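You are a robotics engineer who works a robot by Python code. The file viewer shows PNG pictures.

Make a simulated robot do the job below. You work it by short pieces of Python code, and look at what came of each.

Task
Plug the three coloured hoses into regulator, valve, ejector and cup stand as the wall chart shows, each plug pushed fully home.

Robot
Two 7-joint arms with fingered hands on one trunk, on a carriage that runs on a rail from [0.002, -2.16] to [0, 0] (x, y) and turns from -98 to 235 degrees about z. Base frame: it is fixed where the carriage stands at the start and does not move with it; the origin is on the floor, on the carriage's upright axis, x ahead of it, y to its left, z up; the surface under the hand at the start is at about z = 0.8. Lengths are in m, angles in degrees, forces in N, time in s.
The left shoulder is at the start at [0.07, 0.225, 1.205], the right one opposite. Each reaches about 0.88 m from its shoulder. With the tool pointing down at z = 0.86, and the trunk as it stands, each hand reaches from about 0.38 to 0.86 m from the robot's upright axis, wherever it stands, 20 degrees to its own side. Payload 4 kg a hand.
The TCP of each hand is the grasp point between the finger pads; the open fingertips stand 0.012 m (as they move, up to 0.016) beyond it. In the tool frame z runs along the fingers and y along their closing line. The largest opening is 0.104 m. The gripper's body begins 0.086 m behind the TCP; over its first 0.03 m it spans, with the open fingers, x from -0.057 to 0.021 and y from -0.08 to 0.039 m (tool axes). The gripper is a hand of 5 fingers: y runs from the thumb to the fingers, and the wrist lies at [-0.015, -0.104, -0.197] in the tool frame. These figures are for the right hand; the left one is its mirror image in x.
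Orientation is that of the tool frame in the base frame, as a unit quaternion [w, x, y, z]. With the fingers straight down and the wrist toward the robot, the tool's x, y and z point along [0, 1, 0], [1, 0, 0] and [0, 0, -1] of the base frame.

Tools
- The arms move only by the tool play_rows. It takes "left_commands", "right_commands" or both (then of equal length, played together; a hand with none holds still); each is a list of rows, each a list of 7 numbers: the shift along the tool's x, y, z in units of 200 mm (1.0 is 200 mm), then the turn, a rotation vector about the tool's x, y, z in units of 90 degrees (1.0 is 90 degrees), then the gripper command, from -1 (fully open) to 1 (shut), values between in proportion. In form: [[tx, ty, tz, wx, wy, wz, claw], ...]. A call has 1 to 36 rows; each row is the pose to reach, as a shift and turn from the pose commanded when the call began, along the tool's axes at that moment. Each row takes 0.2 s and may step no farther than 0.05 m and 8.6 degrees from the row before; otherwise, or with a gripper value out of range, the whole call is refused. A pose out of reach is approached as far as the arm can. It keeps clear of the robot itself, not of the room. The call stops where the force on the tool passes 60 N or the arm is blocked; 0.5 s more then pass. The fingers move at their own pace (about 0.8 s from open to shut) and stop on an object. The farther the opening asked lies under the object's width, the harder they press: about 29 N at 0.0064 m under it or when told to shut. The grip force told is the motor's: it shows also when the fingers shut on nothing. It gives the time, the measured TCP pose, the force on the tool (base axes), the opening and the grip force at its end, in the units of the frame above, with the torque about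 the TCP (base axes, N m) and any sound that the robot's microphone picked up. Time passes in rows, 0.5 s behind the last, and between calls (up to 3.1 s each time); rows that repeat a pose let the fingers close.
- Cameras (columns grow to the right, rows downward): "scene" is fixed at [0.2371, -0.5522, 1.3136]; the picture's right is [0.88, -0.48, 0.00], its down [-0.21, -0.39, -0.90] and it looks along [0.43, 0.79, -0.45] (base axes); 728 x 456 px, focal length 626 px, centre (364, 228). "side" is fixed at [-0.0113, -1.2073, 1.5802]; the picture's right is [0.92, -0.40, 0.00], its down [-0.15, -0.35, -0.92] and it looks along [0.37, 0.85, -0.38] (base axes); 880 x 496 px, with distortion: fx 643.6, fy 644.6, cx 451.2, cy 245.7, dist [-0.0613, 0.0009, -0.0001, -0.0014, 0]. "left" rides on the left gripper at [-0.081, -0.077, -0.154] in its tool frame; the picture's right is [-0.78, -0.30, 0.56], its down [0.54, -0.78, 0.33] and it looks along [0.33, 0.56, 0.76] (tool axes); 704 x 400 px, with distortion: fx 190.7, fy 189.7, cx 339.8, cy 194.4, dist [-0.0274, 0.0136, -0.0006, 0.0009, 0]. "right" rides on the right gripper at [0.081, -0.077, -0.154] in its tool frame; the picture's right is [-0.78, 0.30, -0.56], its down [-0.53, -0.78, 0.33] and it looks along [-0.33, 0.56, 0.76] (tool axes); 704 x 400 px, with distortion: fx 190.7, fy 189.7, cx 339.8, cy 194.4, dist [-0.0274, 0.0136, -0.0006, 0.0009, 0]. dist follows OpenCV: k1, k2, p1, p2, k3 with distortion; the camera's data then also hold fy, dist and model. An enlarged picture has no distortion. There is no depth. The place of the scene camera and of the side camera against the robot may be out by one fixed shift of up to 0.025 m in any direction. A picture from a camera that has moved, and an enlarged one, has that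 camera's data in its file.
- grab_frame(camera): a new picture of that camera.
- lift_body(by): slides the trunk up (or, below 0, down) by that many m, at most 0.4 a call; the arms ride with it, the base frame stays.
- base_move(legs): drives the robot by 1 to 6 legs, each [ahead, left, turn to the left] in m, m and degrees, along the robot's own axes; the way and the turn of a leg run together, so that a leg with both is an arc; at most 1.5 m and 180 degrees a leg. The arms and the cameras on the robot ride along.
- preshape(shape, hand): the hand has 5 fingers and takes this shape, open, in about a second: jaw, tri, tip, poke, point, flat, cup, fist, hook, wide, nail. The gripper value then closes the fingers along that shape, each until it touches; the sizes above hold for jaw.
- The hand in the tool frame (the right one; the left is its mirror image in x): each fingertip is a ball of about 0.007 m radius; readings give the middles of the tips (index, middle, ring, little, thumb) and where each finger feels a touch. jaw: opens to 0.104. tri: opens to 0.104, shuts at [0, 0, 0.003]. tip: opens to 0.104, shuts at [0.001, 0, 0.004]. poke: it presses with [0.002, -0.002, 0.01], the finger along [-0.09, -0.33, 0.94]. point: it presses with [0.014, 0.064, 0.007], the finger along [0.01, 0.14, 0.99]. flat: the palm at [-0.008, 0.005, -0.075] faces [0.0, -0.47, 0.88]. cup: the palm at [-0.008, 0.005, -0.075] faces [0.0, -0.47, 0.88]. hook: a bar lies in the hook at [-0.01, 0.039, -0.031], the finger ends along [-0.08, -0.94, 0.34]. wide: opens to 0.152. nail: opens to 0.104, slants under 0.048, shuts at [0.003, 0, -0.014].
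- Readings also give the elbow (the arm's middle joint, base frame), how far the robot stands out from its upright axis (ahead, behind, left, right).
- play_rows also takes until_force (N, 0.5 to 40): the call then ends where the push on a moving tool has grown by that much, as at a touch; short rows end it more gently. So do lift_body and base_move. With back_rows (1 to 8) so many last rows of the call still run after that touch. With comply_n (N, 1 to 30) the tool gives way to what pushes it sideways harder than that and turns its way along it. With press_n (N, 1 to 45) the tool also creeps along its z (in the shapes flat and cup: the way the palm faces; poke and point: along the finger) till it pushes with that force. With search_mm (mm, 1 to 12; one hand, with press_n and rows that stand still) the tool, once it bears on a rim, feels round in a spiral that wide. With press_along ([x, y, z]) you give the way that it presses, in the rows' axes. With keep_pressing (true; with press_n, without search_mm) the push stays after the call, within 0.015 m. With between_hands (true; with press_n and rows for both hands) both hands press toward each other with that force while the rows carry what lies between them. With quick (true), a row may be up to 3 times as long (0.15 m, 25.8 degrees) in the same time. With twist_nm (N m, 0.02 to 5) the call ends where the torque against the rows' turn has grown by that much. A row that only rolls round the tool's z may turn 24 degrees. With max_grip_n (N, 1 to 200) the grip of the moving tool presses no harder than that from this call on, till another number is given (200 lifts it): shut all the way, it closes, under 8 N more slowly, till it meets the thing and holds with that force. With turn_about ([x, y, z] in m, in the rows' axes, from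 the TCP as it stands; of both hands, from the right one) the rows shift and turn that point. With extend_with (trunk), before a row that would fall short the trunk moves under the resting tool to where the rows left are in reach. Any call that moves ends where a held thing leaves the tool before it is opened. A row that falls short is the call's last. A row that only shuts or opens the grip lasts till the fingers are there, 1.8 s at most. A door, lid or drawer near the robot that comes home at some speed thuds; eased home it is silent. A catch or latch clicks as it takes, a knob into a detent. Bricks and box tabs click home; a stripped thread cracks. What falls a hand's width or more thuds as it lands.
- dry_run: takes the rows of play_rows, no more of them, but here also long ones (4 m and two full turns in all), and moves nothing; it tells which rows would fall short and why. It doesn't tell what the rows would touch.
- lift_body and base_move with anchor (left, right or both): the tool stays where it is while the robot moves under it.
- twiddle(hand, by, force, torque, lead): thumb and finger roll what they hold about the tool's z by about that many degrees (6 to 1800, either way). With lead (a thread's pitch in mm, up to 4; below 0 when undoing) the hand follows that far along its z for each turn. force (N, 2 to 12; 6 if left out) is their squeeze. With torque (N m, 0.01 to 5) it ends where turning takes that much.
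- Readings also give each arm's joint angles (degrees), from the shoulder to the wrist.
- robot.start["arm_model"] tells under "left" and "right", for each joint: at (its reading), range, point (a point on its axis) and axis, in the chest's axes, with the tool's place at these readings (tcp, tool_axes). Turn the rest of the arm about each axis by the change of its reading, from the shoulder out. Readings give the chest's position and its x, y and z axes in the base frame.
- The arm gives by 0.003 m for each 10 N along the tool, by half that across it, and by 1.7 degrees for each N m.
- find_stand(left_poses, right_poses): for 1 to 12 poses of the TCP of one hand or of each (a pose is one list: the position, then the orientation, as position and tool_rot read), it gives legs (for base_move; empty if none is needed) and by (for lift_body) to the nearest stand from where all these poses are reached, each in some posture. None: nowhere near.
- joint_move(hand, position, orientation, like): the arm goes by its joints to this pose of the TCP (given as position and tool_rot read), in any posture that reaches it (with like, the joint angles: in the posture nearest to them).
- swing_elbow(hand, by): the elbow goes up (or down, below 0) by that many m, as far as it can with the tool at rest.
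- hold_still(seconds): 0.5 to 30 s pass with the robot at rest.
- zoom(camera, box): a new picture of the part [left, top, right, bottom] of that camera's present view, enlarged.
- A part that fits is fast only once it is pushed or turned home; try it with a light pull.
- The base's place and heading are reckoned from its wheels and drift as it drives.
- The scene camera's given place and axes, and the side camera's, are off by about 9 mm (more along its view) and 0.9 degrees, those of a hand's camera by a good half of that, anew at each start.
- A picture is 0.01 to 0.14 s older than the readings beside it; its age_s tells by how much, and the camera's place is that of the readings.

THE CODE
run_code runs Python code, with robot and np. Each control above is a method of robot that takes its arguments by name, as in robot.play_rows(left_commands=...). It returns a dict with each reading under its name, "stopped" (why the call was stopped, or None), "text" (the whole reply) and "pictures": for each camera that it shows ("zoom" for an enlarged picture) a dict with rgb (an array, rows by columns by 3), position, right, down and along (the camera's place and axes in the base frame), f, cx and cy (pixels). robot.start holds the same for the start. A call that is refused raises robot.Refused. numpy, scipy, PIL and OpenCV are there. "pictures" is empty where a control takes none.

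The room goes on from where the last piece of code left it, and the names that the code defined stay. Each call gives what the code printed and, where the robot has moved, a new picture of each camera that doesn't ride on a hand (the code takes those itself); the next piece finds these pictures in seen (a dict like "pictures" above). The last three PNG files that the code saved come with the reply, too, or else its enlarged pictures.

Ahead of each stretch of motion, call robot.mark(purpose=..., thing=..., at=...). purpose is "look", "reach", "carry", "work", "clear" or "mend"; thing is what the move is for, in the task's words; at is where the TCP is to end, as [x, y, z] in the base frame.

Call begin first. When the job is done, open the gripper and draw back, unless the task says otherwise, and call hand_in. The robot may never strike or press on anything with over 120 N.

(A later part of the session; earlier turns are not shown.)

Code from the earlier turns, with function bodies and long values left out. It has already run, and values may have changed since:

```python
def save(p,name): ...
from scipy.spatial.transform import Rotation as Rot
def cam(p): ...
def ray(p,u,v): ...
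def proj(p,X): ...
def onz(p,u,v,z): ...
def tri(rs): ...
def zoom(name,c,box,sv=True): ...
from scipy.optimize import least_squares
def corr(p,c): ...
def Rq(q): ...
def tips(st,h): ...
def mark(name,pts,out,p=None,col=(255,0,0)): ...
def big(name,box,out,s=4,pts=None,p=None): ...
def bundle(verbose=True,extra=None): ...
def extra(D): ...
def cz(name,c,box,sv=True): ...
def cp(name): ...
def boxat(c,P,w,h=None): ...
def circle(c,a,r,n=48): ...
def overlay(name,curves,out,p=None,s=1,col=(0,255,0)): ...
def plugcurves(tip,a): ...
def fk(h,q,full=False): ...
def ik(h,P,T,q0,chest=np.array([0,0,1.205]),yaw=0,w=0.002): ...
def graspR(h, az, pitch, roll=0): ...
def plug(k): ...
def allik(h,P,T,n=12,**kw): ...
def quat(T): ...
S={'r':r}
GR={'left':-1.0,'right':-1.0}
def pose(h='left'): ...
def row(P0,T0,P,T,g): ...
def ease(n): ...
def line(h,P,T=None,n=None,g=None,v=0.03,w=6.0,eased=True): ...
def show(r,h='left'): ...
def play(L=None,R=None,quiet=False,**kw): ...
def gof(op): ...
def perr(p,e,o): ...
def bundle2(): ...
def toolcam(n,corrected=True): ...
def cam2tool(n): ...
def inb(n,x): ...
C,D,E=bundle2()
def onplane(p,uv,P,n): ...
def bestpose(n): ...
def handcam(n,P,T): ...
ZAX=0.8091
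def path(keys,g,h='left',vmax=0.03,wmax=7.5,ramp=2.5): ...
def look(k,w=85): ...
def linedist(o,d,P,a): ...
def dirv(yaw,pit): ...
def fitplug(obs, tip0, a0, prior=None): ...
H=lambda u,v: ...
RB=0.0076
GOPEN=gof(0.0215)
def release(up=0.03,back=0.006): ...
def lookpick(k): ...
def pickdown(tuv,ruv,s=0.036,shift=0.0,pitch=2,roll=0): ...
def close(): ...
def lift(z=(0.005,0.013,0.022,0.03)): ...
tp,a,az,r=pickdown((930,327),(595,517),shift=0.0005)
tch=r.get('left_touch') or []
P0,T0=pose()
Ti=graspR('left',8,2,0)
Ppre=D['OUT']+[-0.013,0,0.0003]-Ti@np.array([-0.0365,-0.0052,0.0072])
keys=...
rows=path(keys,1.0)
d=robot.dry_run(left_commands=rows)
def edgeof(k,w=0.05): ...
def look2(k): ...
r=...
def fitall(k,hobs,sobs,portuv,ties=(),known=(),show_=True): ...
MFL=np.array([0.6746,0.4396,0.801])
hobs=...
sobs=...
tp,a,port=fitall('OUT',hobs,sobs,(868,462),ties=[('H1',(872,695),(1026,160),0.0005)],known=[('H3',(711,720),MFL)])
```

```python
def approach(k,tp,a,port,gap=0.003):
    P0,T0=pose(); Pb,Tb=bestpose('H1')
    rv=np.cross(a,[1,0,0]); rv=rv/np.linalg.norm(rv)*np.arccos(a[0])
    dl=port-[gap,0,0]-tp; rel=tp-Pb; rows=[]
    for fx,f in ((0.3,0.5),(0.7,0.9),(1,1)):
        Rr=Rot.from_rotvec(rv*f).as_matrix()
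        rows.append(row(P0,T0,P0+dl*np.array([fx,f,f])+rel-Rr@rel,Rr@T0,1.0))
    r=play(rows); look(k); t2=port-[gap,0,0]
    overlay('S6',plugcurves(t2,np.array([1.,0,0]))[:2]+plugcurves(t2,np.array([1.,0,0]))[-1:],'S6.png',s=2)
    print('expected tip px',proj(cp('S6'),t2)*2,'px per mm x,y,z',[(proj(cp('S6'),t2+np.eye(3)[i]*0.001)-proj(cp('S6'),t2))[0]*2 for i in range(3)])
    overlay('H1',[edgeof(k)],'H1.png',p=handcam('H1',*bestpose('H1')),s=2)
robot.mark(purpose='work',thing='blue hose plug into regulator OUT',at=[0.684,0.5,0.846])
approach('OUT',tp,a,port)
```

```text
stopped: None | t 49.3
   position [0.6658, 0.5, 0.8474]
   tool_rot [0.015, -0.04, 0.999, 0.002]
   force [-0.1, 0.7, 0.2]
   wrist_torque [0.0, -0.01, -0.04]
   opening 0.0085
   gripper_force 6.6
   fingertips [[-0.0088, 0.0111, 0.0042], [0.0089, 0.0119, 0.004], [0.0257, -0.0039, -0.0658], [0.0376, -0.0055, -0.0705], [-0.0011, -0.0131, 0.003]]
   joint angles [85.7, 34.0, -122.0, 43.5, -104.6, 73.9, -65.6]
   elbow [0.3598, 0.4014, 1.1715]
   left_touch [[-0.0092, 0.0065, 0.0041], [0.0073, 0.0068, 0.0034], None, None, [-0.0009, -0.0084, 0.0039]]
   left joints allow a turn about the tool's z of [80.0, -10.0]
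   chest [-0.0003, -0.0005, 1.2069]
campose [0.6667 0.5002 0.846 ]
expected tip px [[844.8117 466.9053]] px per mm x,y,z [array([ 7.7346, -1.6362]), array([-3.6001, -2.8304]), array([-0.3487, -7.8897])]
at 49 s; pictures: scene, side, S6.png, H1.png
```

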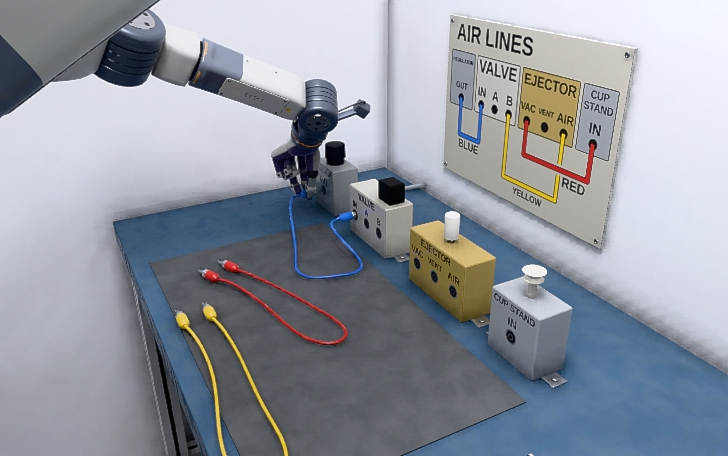

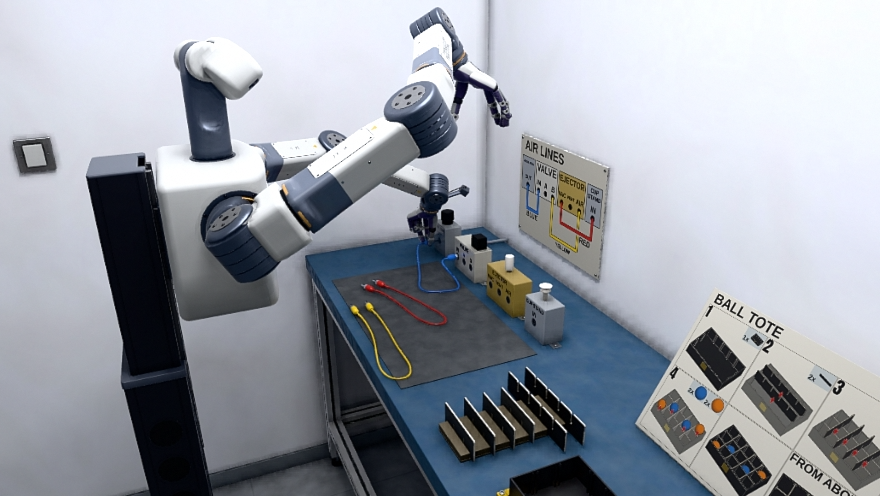

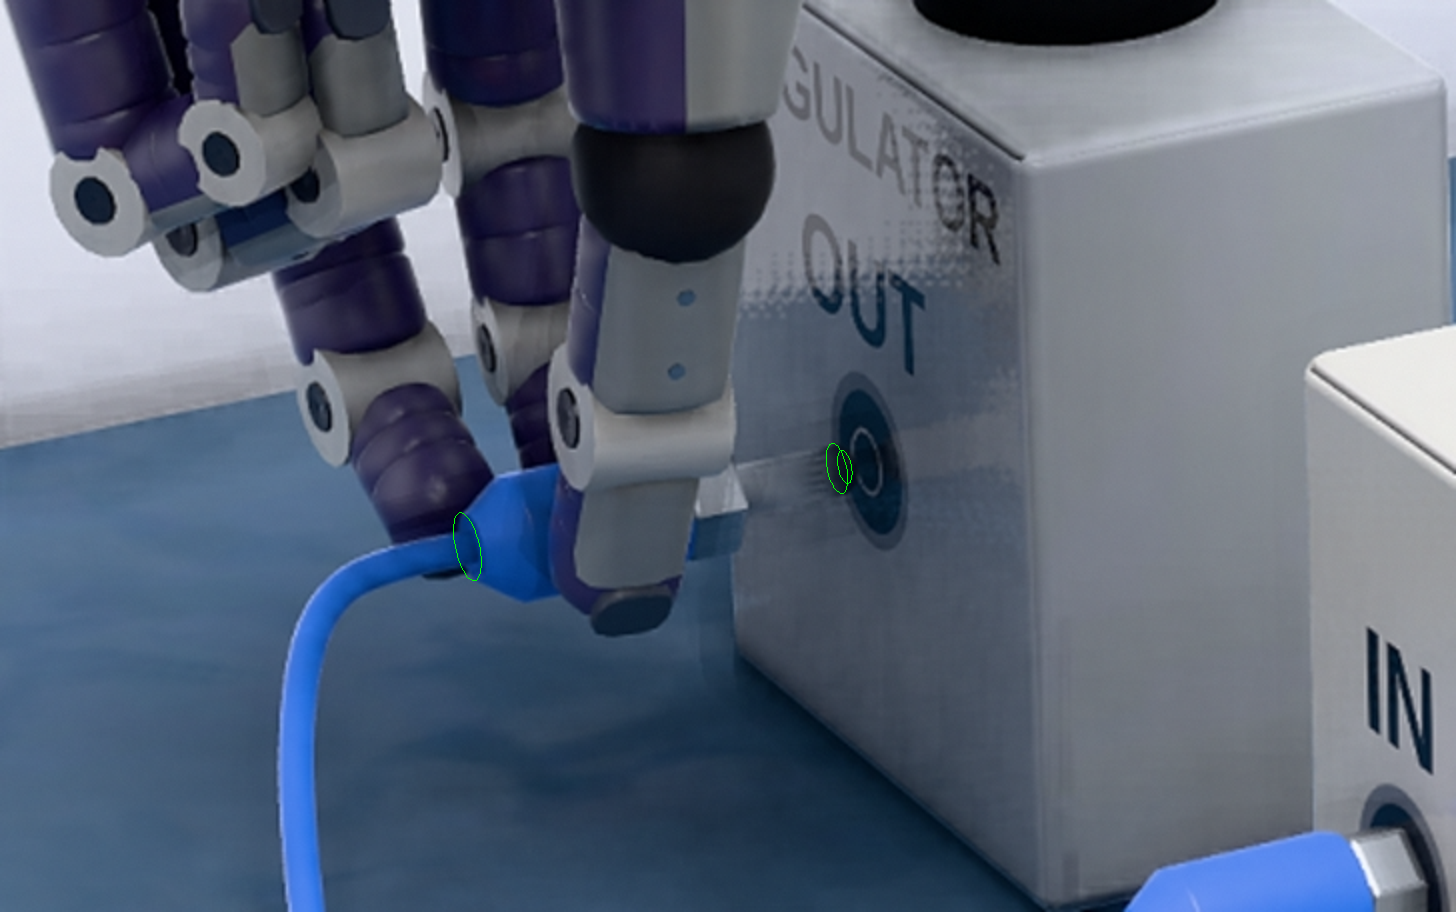

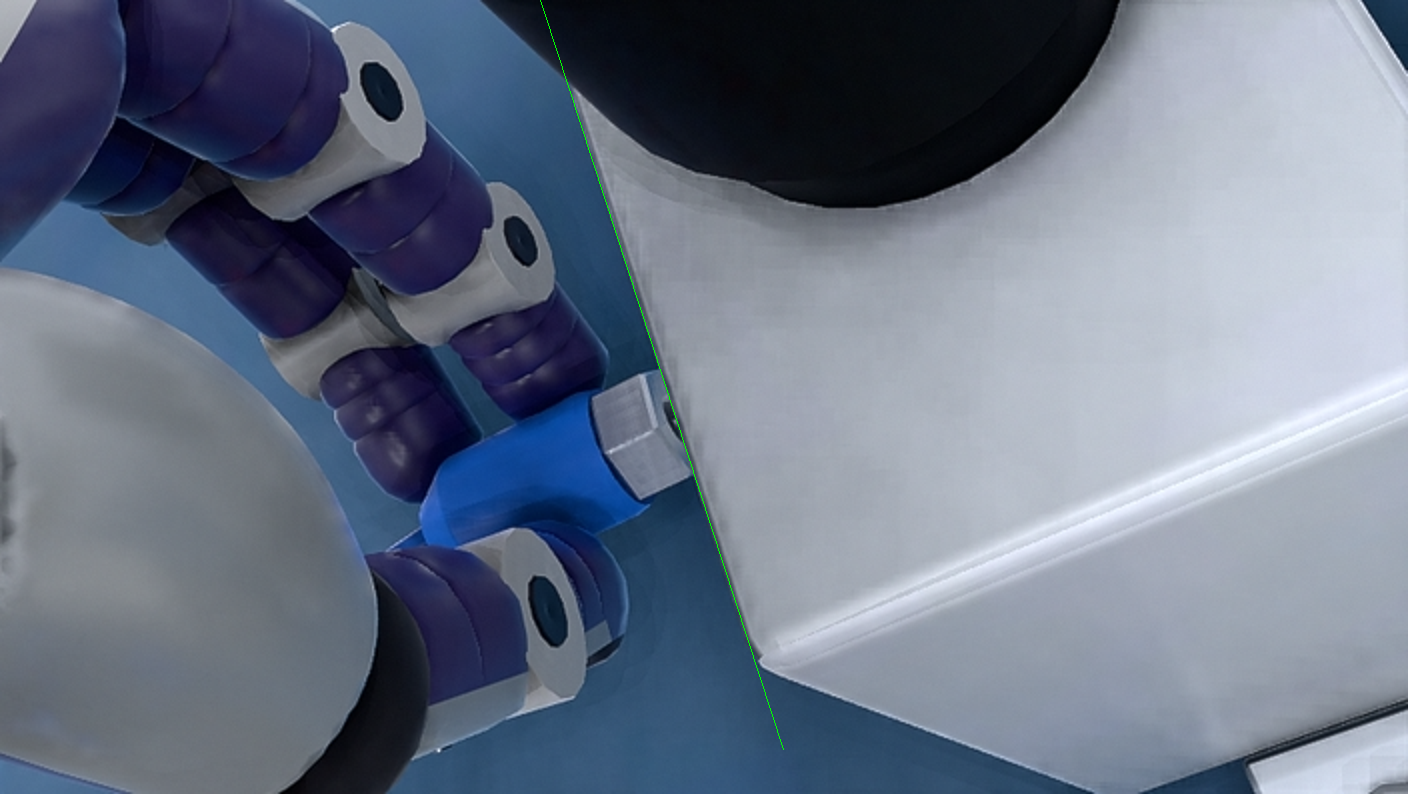

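```python
def brief(r): print('stopped:',r['stopped'],'| pos',r['left_position'],'F',r['left_force'],'grip',r['left_gripper_force'],'heard',r.get('heard'),'touch',r.get('left_touch'))
def insert(k,dy=0,dz=0):
    P0,T0=pose(); Ps=P0.copy()
    r=play([row(P0,T0,P0+[x,dy,dz],T0,1.0) for x in np.arange(0.0005,0.0115,0.0015)],until_force=3.0,quiet=True); brief(r)
    went=r['left_position'][0]-Ps[0]; print('went',went)
    if went<0.0062: look(k); overlay('S6',[],'S6.png',s=2); return False
    P0,T0=pose()
    r=play([row(P0,T0,P0+[x,0,0],T0,1.0) for x in np.arange(0.001,0.0175,0.0015)],until_force=16.0,max_grip_n=18,quiet=True); brief(r)
    ok='snap' in str(r.get('heard'))
    cz('S8','scene',boxat('scene',D[k]+[-0.018,0,0.004],85))
    if ok:
        P0,T0=pose(); back=0.0035+0.0006*max(0,-r['left_force'][0])
        r=play([row(P0,T0,P0+[-back*f,0,0],T0,1.0) for f in (0.25,0.55,0.8,1.0)],quiet=True); brief(r)
    cz('S6','scene',boxat('scene',D[k]+[-0.018,0,0.004],85)); overlay('S6',[],'S6.png',s=2); overlay('S8',[],'S8.png',s=2)
    return ok
insert('OUT')
```

```text
stopped: stopped in row 8 (left hand): the force on the tool changed by as much as was asked; the commanded pose now lies on the row's line, as far along as the tool got | pos [0.6745, 0.5005, 0.8472] F [-0.1, 0.0, -0.3] grip 9.4 heard None touch [[-0.008, 0.0072, 0.0048], [0.0072, 0.007, 0.0037], None, None, [-0.0003, -0.0072, 0.0045]]
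went 0.008700000000000041
stopped: stopped in row 11 (left hand): the force on the tool changed by as much as was asked; the commanded pose now lies on the row's line, as far along as the tool got | pos [0.6797, 0.5019, 0.8484] F [-5.3, 0.3, 0.1] grip 18.1 heard None touch [[-0.0084, 0.0073, 0.0051], [0.0068, 0.0079, 0.0037], None, None, [0.0015, -0.0072, 0.0042]]
at 54 s; pictures: scene, side, S6.png, S8.png
```

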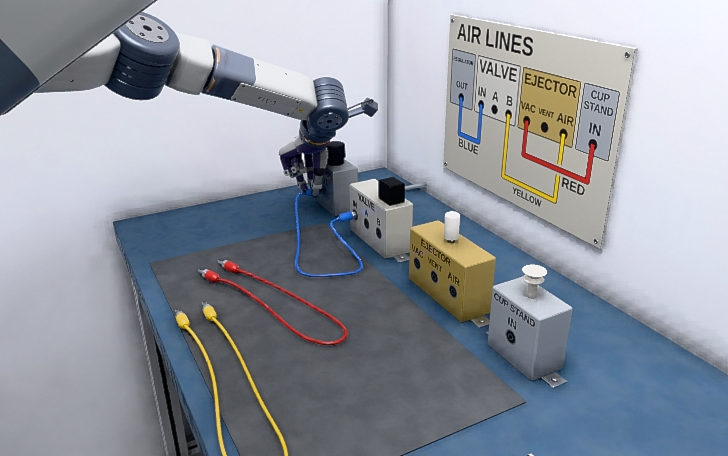

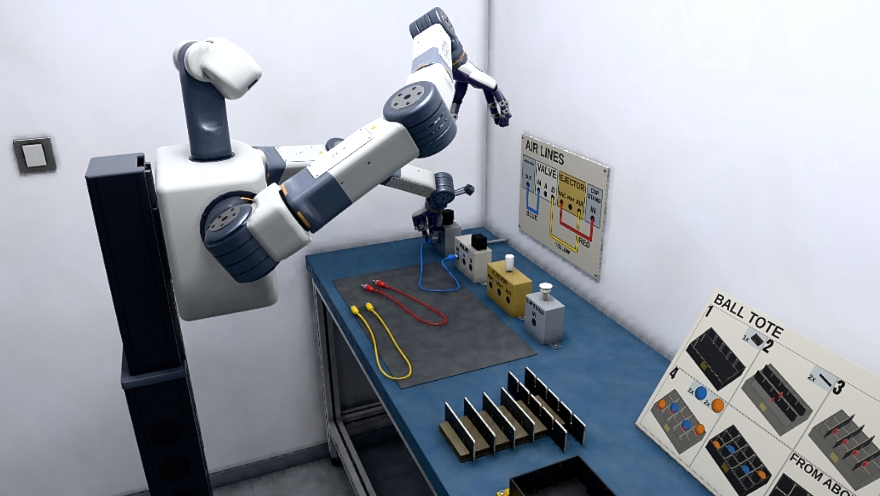

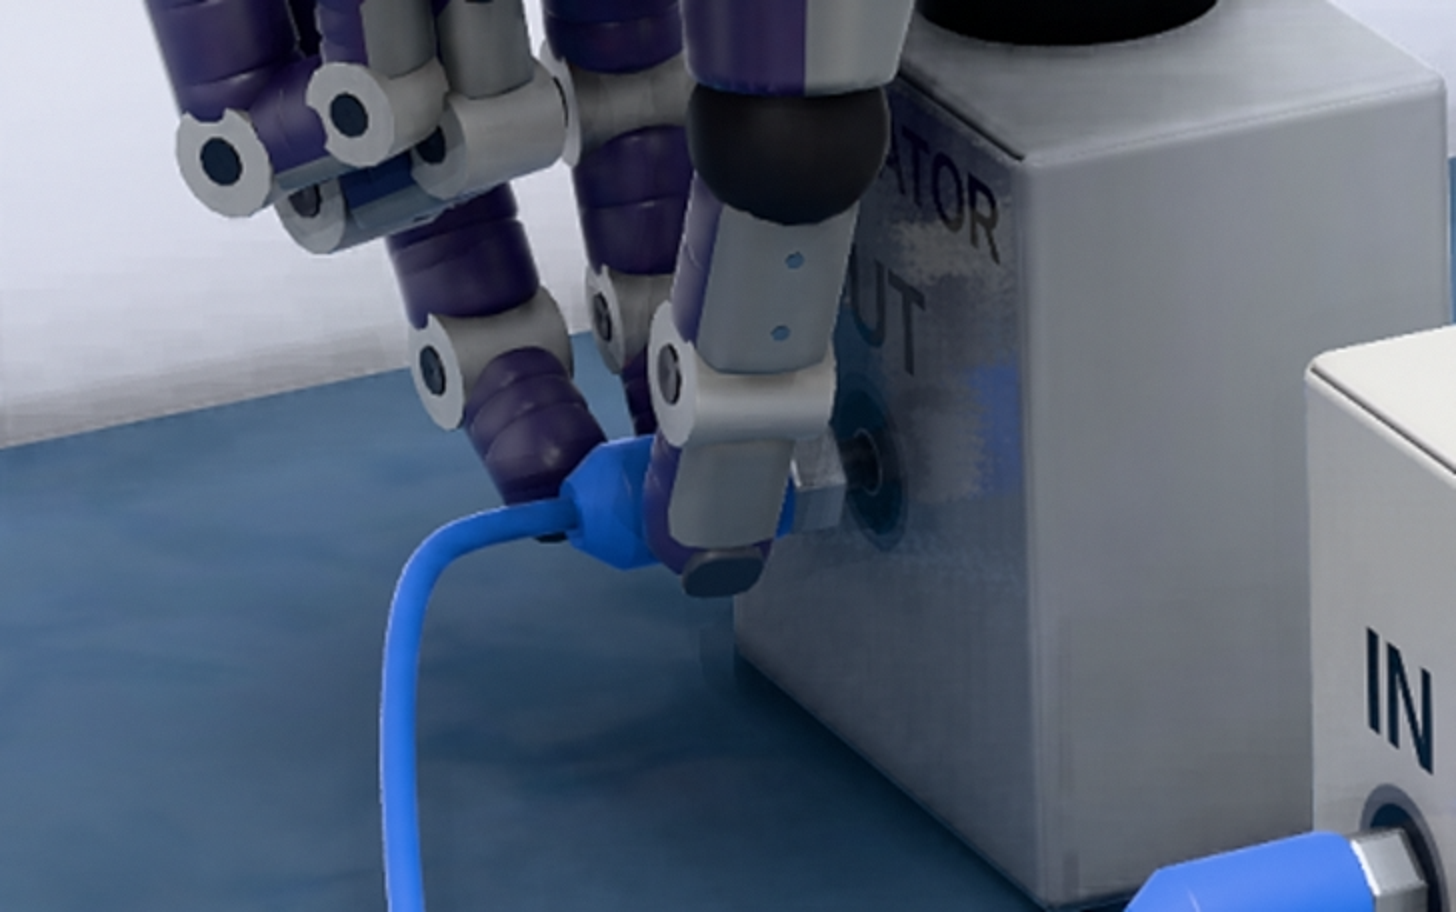

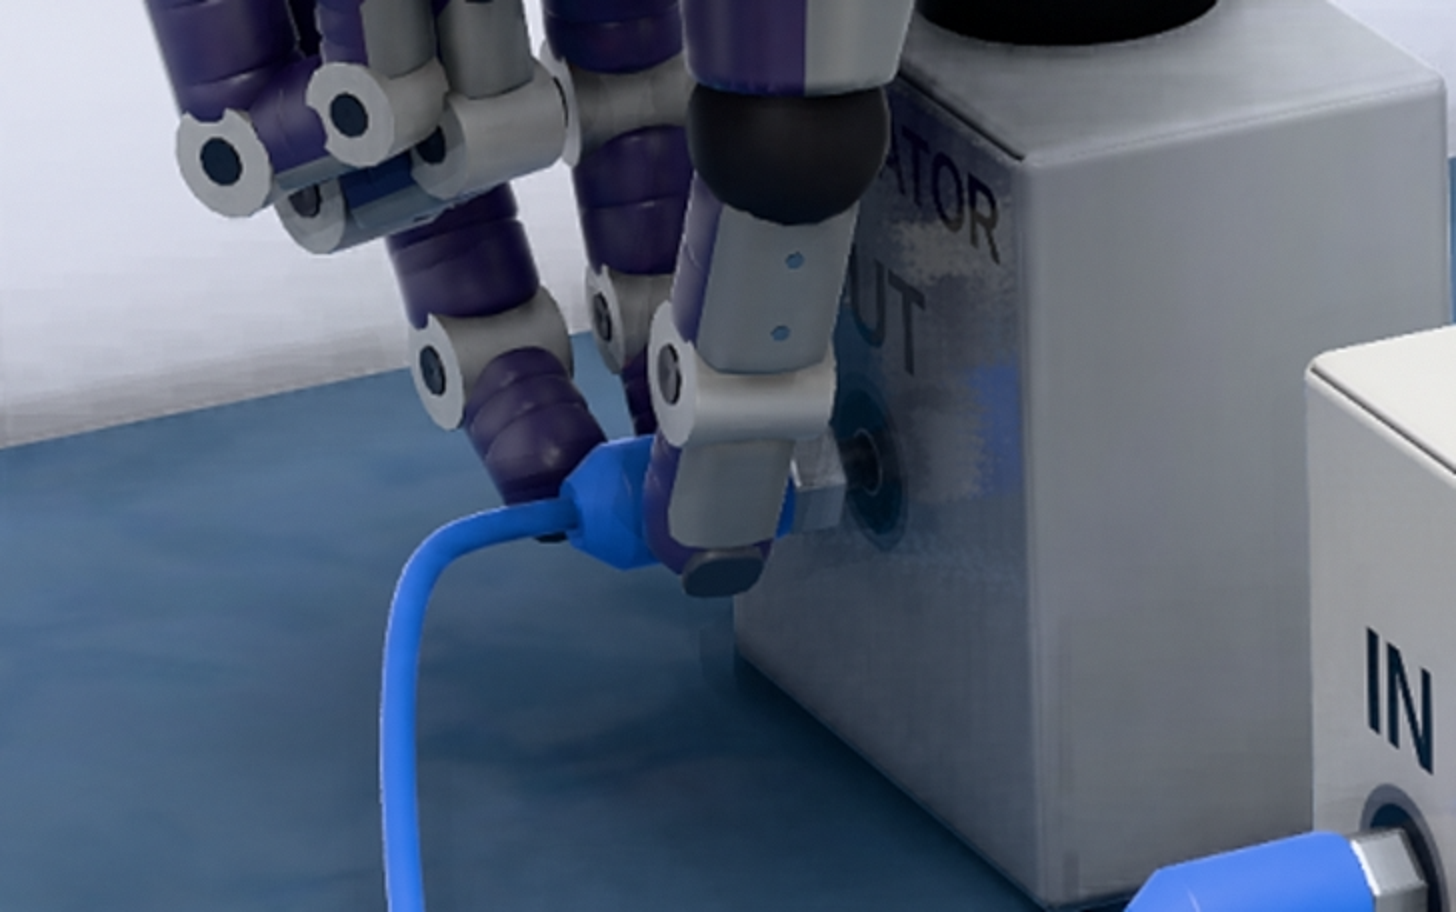

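```python
def push(k,dist,dy=0,dz=0,F=24,grip=22):
    P0,T0=pose()
    r=play([row(P0,T0,P0+[x,dy,dz],T0,1.0) for x in np.arange(0.002,dist+1e-6,0.002)],until_force=F,max_grip_n=grip,quiet=True); brief(r)
    ok='snap' in str(r.get('heard'))
    cz('S8','scene',boxat('scene',D[k]+[-0.018,0,0.004],85)); overlay('S8',plugcurves(D[k]+[0.016,0,0],np.array([1.,0,0]))[-1:],'S8.png',s=2)
    return ok,r
def pull(k):
    r=S['r']; P0,T0=pose(); back=0.0038+0.0006*max(0,-r['left_force'][0])
    r=play([row(P0,T0,P0+[-back*f,0,0],T0,1.0) for f in (0.25,0.55,0.8,1.0)],quiet=True); brief(r)
    cz('S6','scene',boxat('scene',D[k]+[-0.018,0,0.004],85)); overlay('S6',plugcurves(D[k]+[0.016,0,0],np.array([1.,0,0]))[-1:],'S6.png',s=2)
ok,r=push('OUT',0.012,-0.0005,-0.0007,F=20)
if ok: pull('OUT')
```

```text
stopped: None | pos [0.6881, 0.5018, 0.8482] F [-13.6, 0.4, 2.0] grip 22.1 heard None touch [[-0.0073, 0.0051, 0.0042], [0.0092, 0.0075, 0.0046], None, None, [0.0069, -0.0071, 0.004]]
at 56 s; pictures: scene, side, S8.png
```

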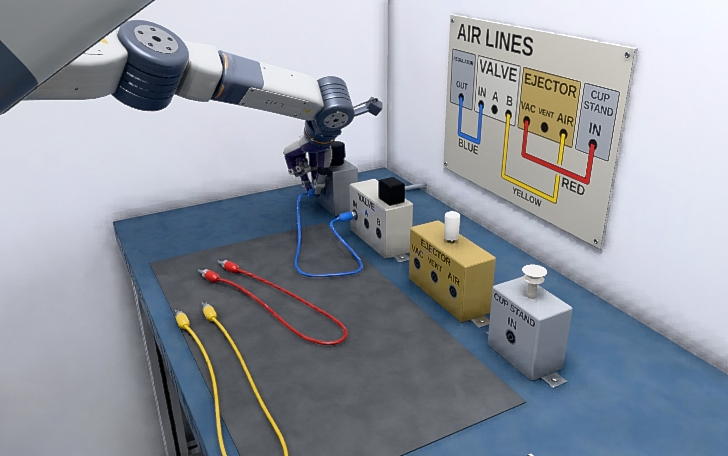

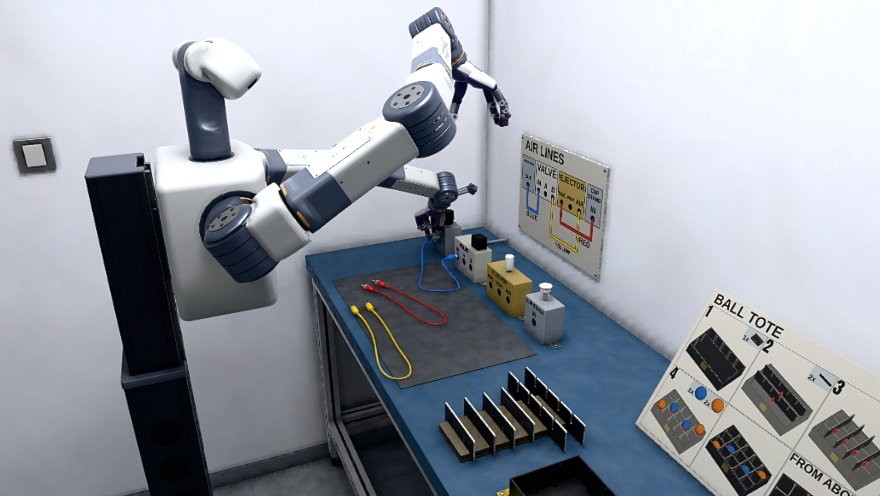

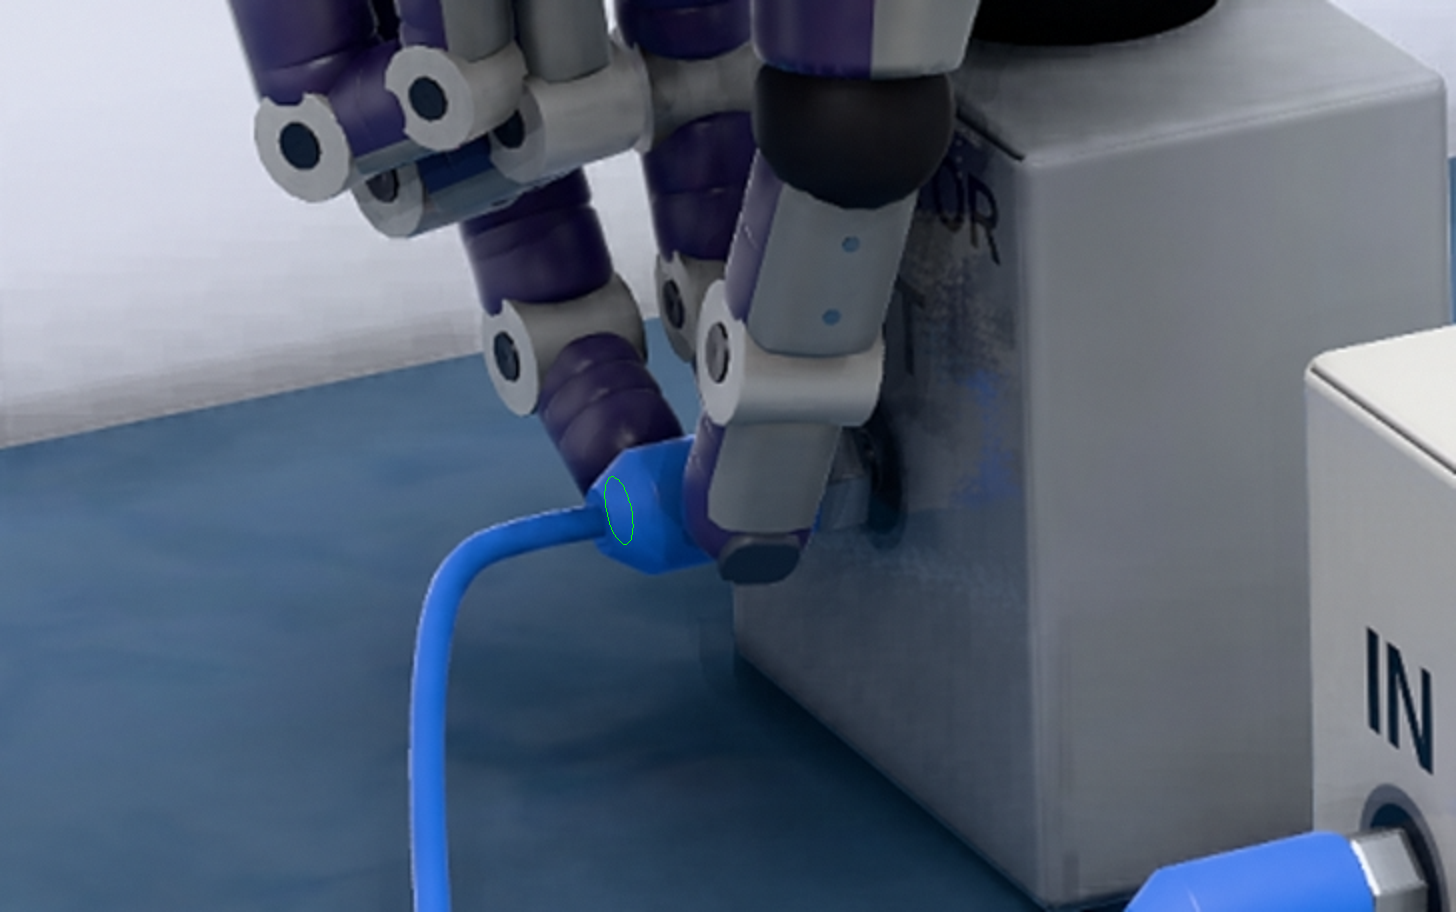

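```python
robot.mark(purpose='mend',thing='blue hose plug in regulator OUT',at=[0.676,0.501,0.845])
P0,T0=pose()
rows=[row(P0,T0,P0+[-0.004,0,0],T0,1.0),row(P0,T0,P0+[-0.007,0,0],T0,GOPEN),row(P0,T0,P0+[-0.008,0,-0.0005],T0,GOPEN),row(P0,T0,P0+[-0.012,0,-0.002],T0,GOPEN),row(P0,T0,P0+[-0.016,0,-0.003],T0,GOPEN)]
r=play(rows)
look2('OUT'); hm=plugcurves(port+[0.016,0,0],np.array([1.,0,0]))
overlay('S6',hm[-2:],'S6.png',s=2); overlay('H1',hm[-3:]+[edgeof('OUT')],'H1.png',p=handcam('H1',*bestpose('H1')),s=2)
```

```text
stopped: None | t 58.0
   position [0.679, 0.4989, 0.8445]
   tool_rot [0.014, -0.04, 0.999, 0.0]
   force [0.4, 0.4, 0.1]
   wrist_torque [0.02, 0.0, 0.0]
   opening 0.0235
   gripper_force 0.1
   fingertips [[-0.0092, 0.019, 0.0037], [0.0091, 0.0176, 0.0042], [0.0248, -0.0083, -0.057], [0.0355, -0.0084, -0.0642], [-0.0007, -0.0194, 0.0032]]
   joint angles [83.3, 30.2, -120.6, 35.0, -103.1, 73.1, -70.1]
   elbow [0.3697, 0.3813, 1.1604]
   left joints allow a turn about the tool's z of [80.0, -10.0]
   chest [-0.0006, 0.0004, 1.2069]
best [0.6793 0.4993 0.8443]
at 58 s; pictures: scene, side, S6.png, H1.png
```

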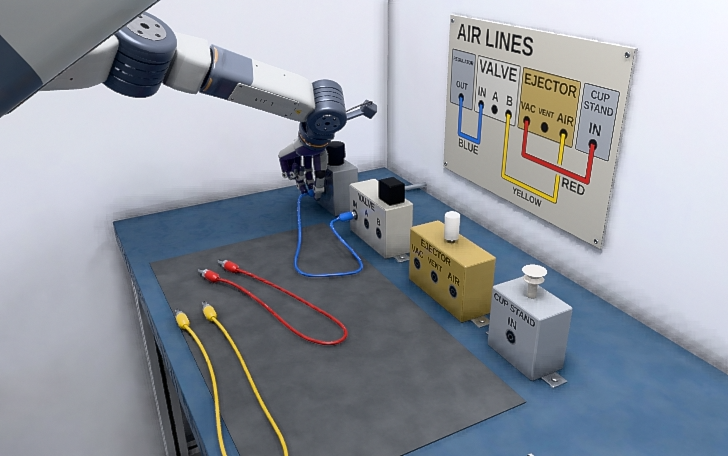

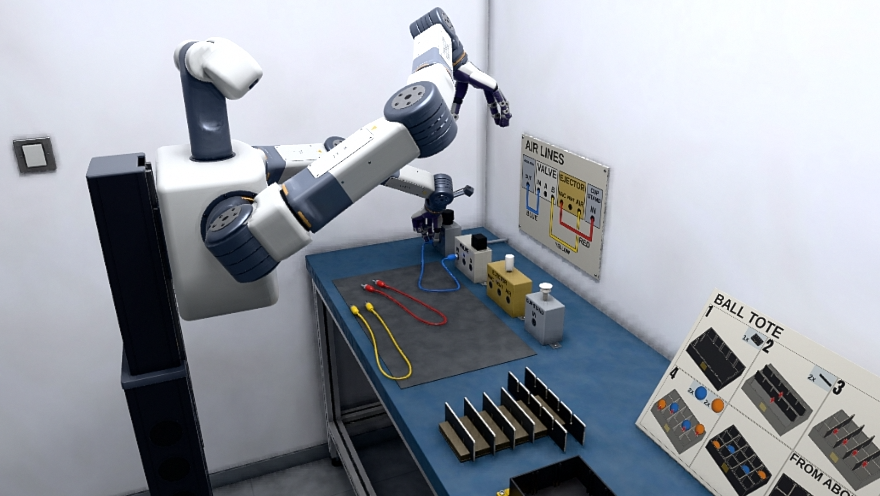

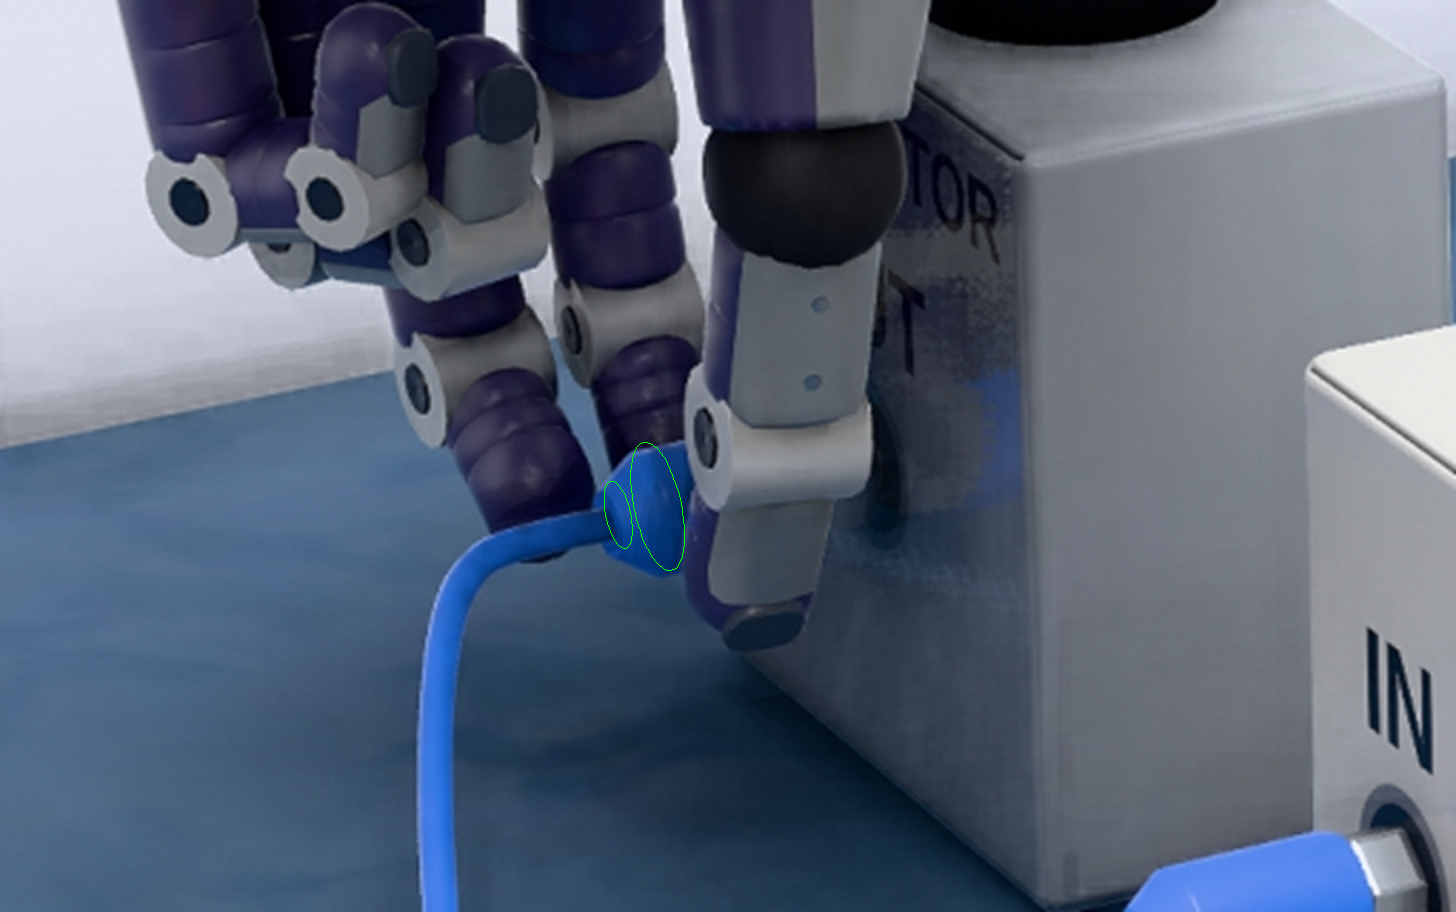

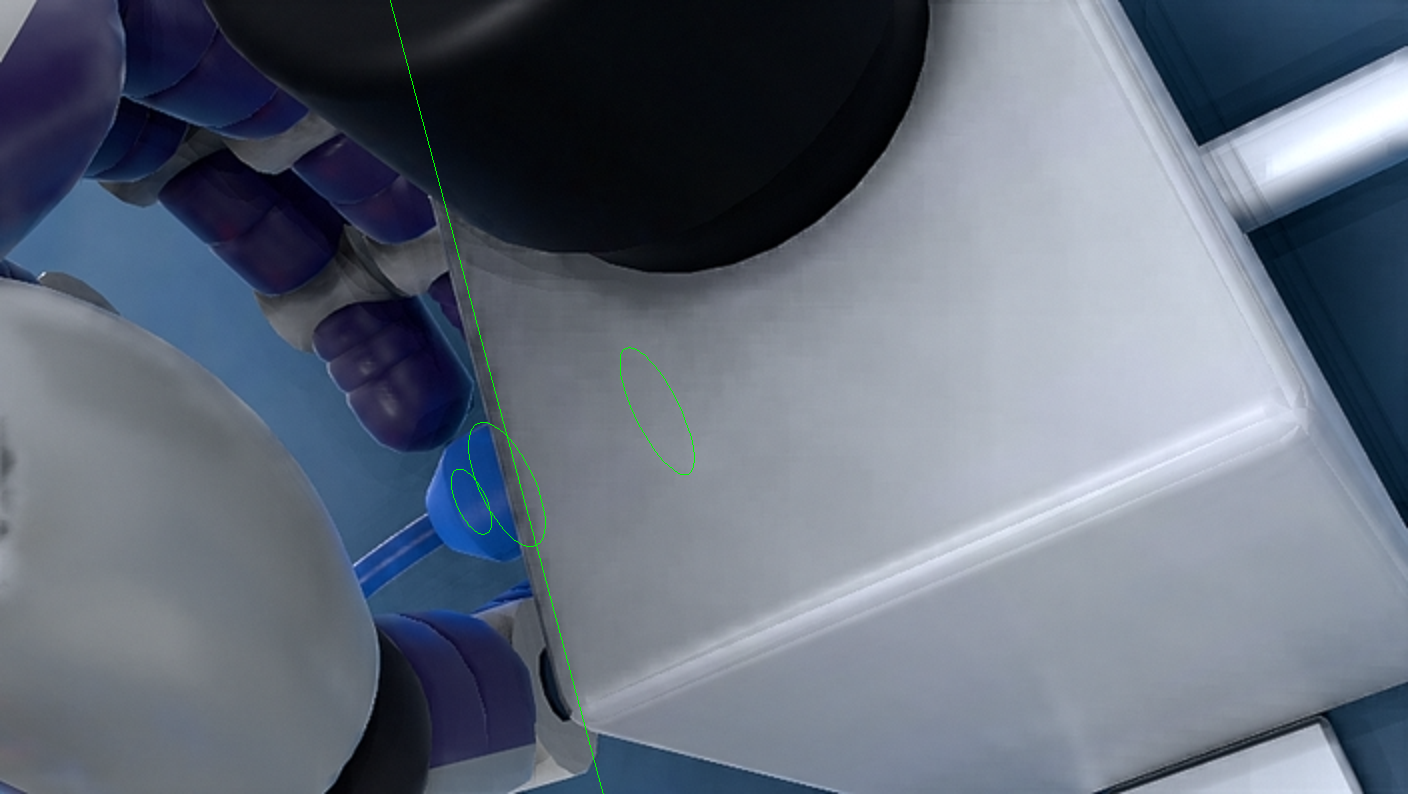

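```python
P0,T0=pose(); Pq=P0+[-0.0035,0.0008,-0.0005]
r=play([row(P0,T0,Pq,T0,GOPEN),row(P0,T0,Pq,T0,1.0),row(P0,T0,Pq,T0,1.0)],max_grip_n=29)
robot.mark(purpose='work',thing='blue hose plug into regulator OUT',at=[0.682,0.5,0.844])
if r['left_opening']>0.002:
    ok,r=push('OUT',0.021,F=24,grip=29); print(r['left_fingertips'])
```

```text
stopped: None | t 59.5
   position [0.6747, 0.5018, 0.8436]
   tool_rot [0.013, -0.041, 0.999, 0.0]
   force [-0.3, 1.1, 0.5]
   wrist_torque [-0.01, 0.01, 0.04]
   opening 0.0065
   gripper_force 26.1
   fingertips [[-0.0099, 0.0096, 0.0041], [0.0087, 0.0058, 0.0035], [0.025, -0.0074, -0.0588], [0.0368, -0.0082, -0.065], [-0.0001, -0.0121, 0.0022]]
   joint angles [83.7, 31.1, -120.8, 36.7, -103.4, 73.2, -69.3]
   elbow [0.3665, 0.3854, 1.162]
   left_mean force [-0.59, 0.21, 0.17]
   left_touch [[-0.009, 0.0057, 0.0019], [0.0041, 0.0043, 0.0028], None, None, [0.0, -0.0069, 0.0019]]
   right_mean force [-0.09, 0.24, -0.03]
   left joints allow a turn about the tool's z of [80.0, -10.0]
   chest [-0.0008, 0.0006, 1.2069]
stopped: stopped in row 9 (left hand): the force on the tool changed by as much as was asked; the commanded pose now lies on the row's line, as far along as the tool got | pos [0.6775, 0.5008, 0.8408] F [-8.4, -1.3, 0.9] grip 29.1 heard snap touch [[-0.0067, 0.0063, 0.0013], [0.0051, 0.0037, 0.0014], None, None, [-0.0001, -0.0083, 0.0019]]
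[[-0.0076, 0.0087, 0.0042], [0.0085, 0.0029, 0.0023], [0.0242, -0.0042, -0.066], [0.0372, -0.0056, -0.0707], [0.0008, -0.0116, 0.0031]]
at 62 s; pictures: scene, side, S8.png
```

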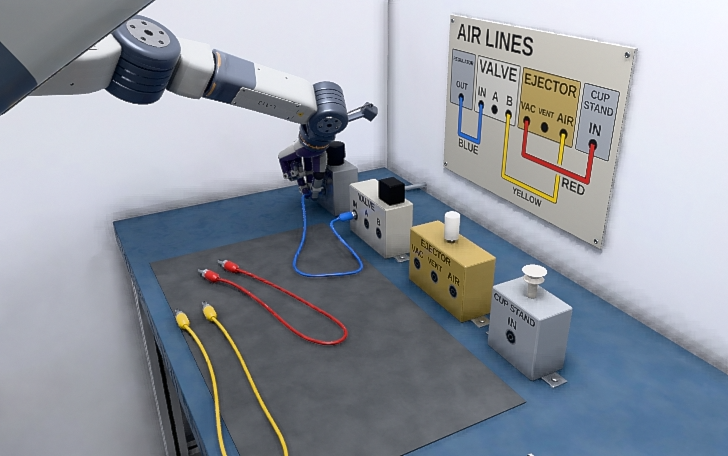

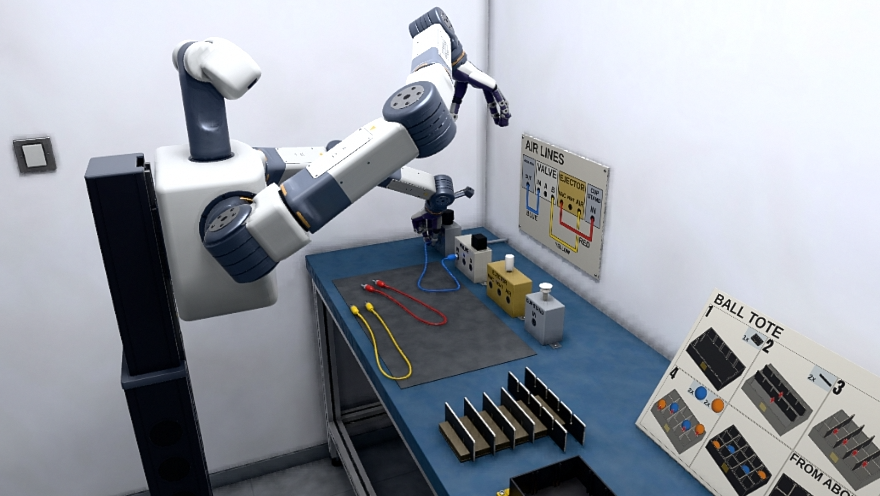

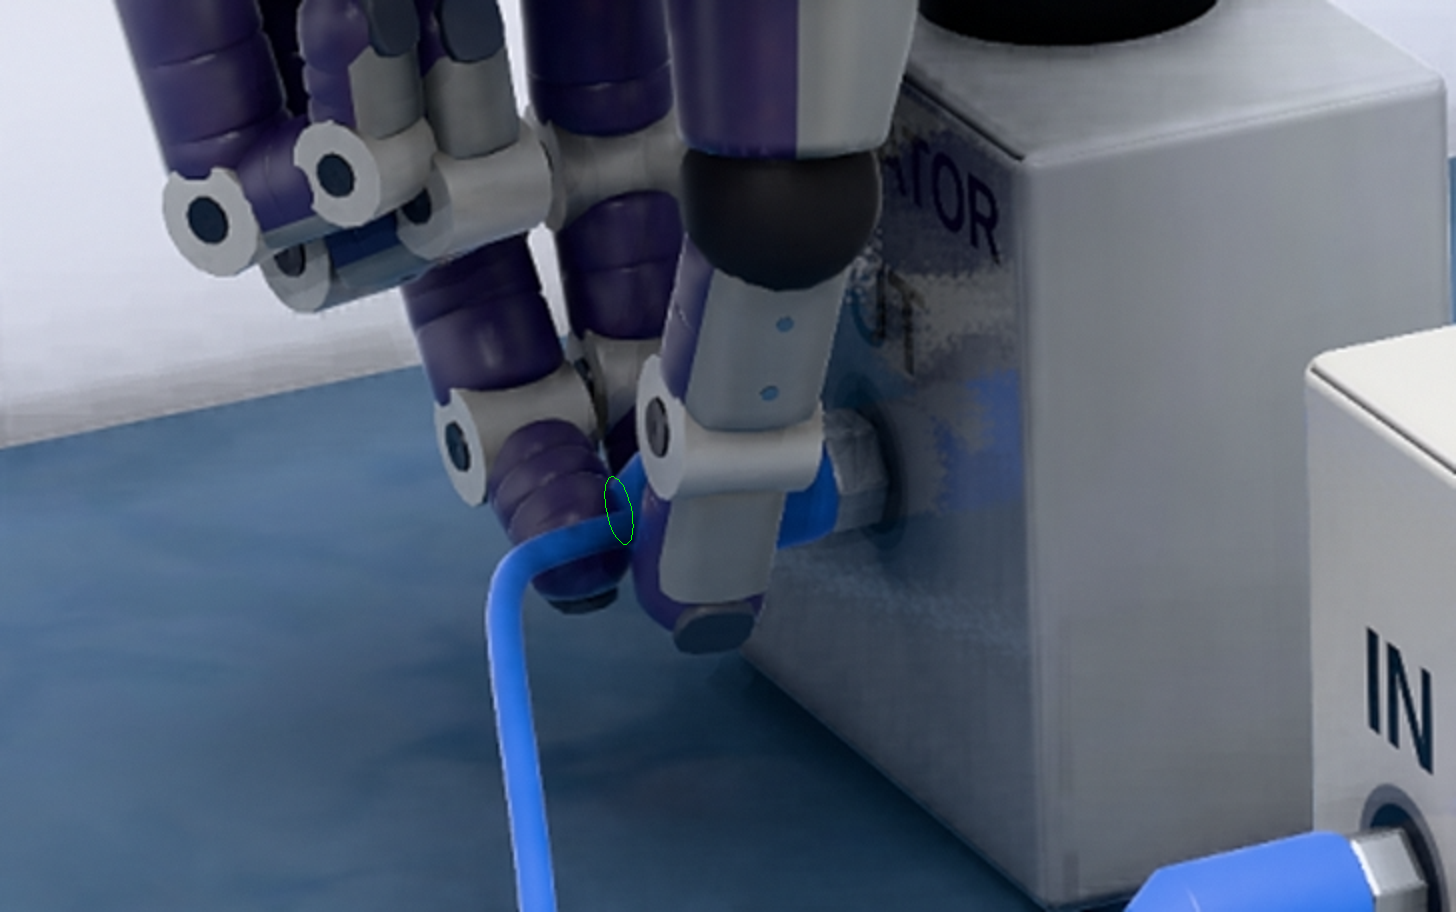

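```python
pull('OUT')
cz('S7','scene',boxat('scene',(D['r1t']+D['r2r'])/2,100)); overlay('S7',plugcurves(*plug('r1')[:2])+plugcurves(*plug('r2')[:2]),'S7.png')
```

```text
stopped: None | pos [0.6754, 0.5, 0.8395] F [3.9, -1.1, 0.2] grip 29.5 heard None touch [[-0.0092, 0.0058, 0.0026], [0.0033, 0.0025, 0.0013], None, None, [-0.0008, -0.0063, 0.0017]]
at 63 s; pictures: scene, side, S6.png, S7.png
```

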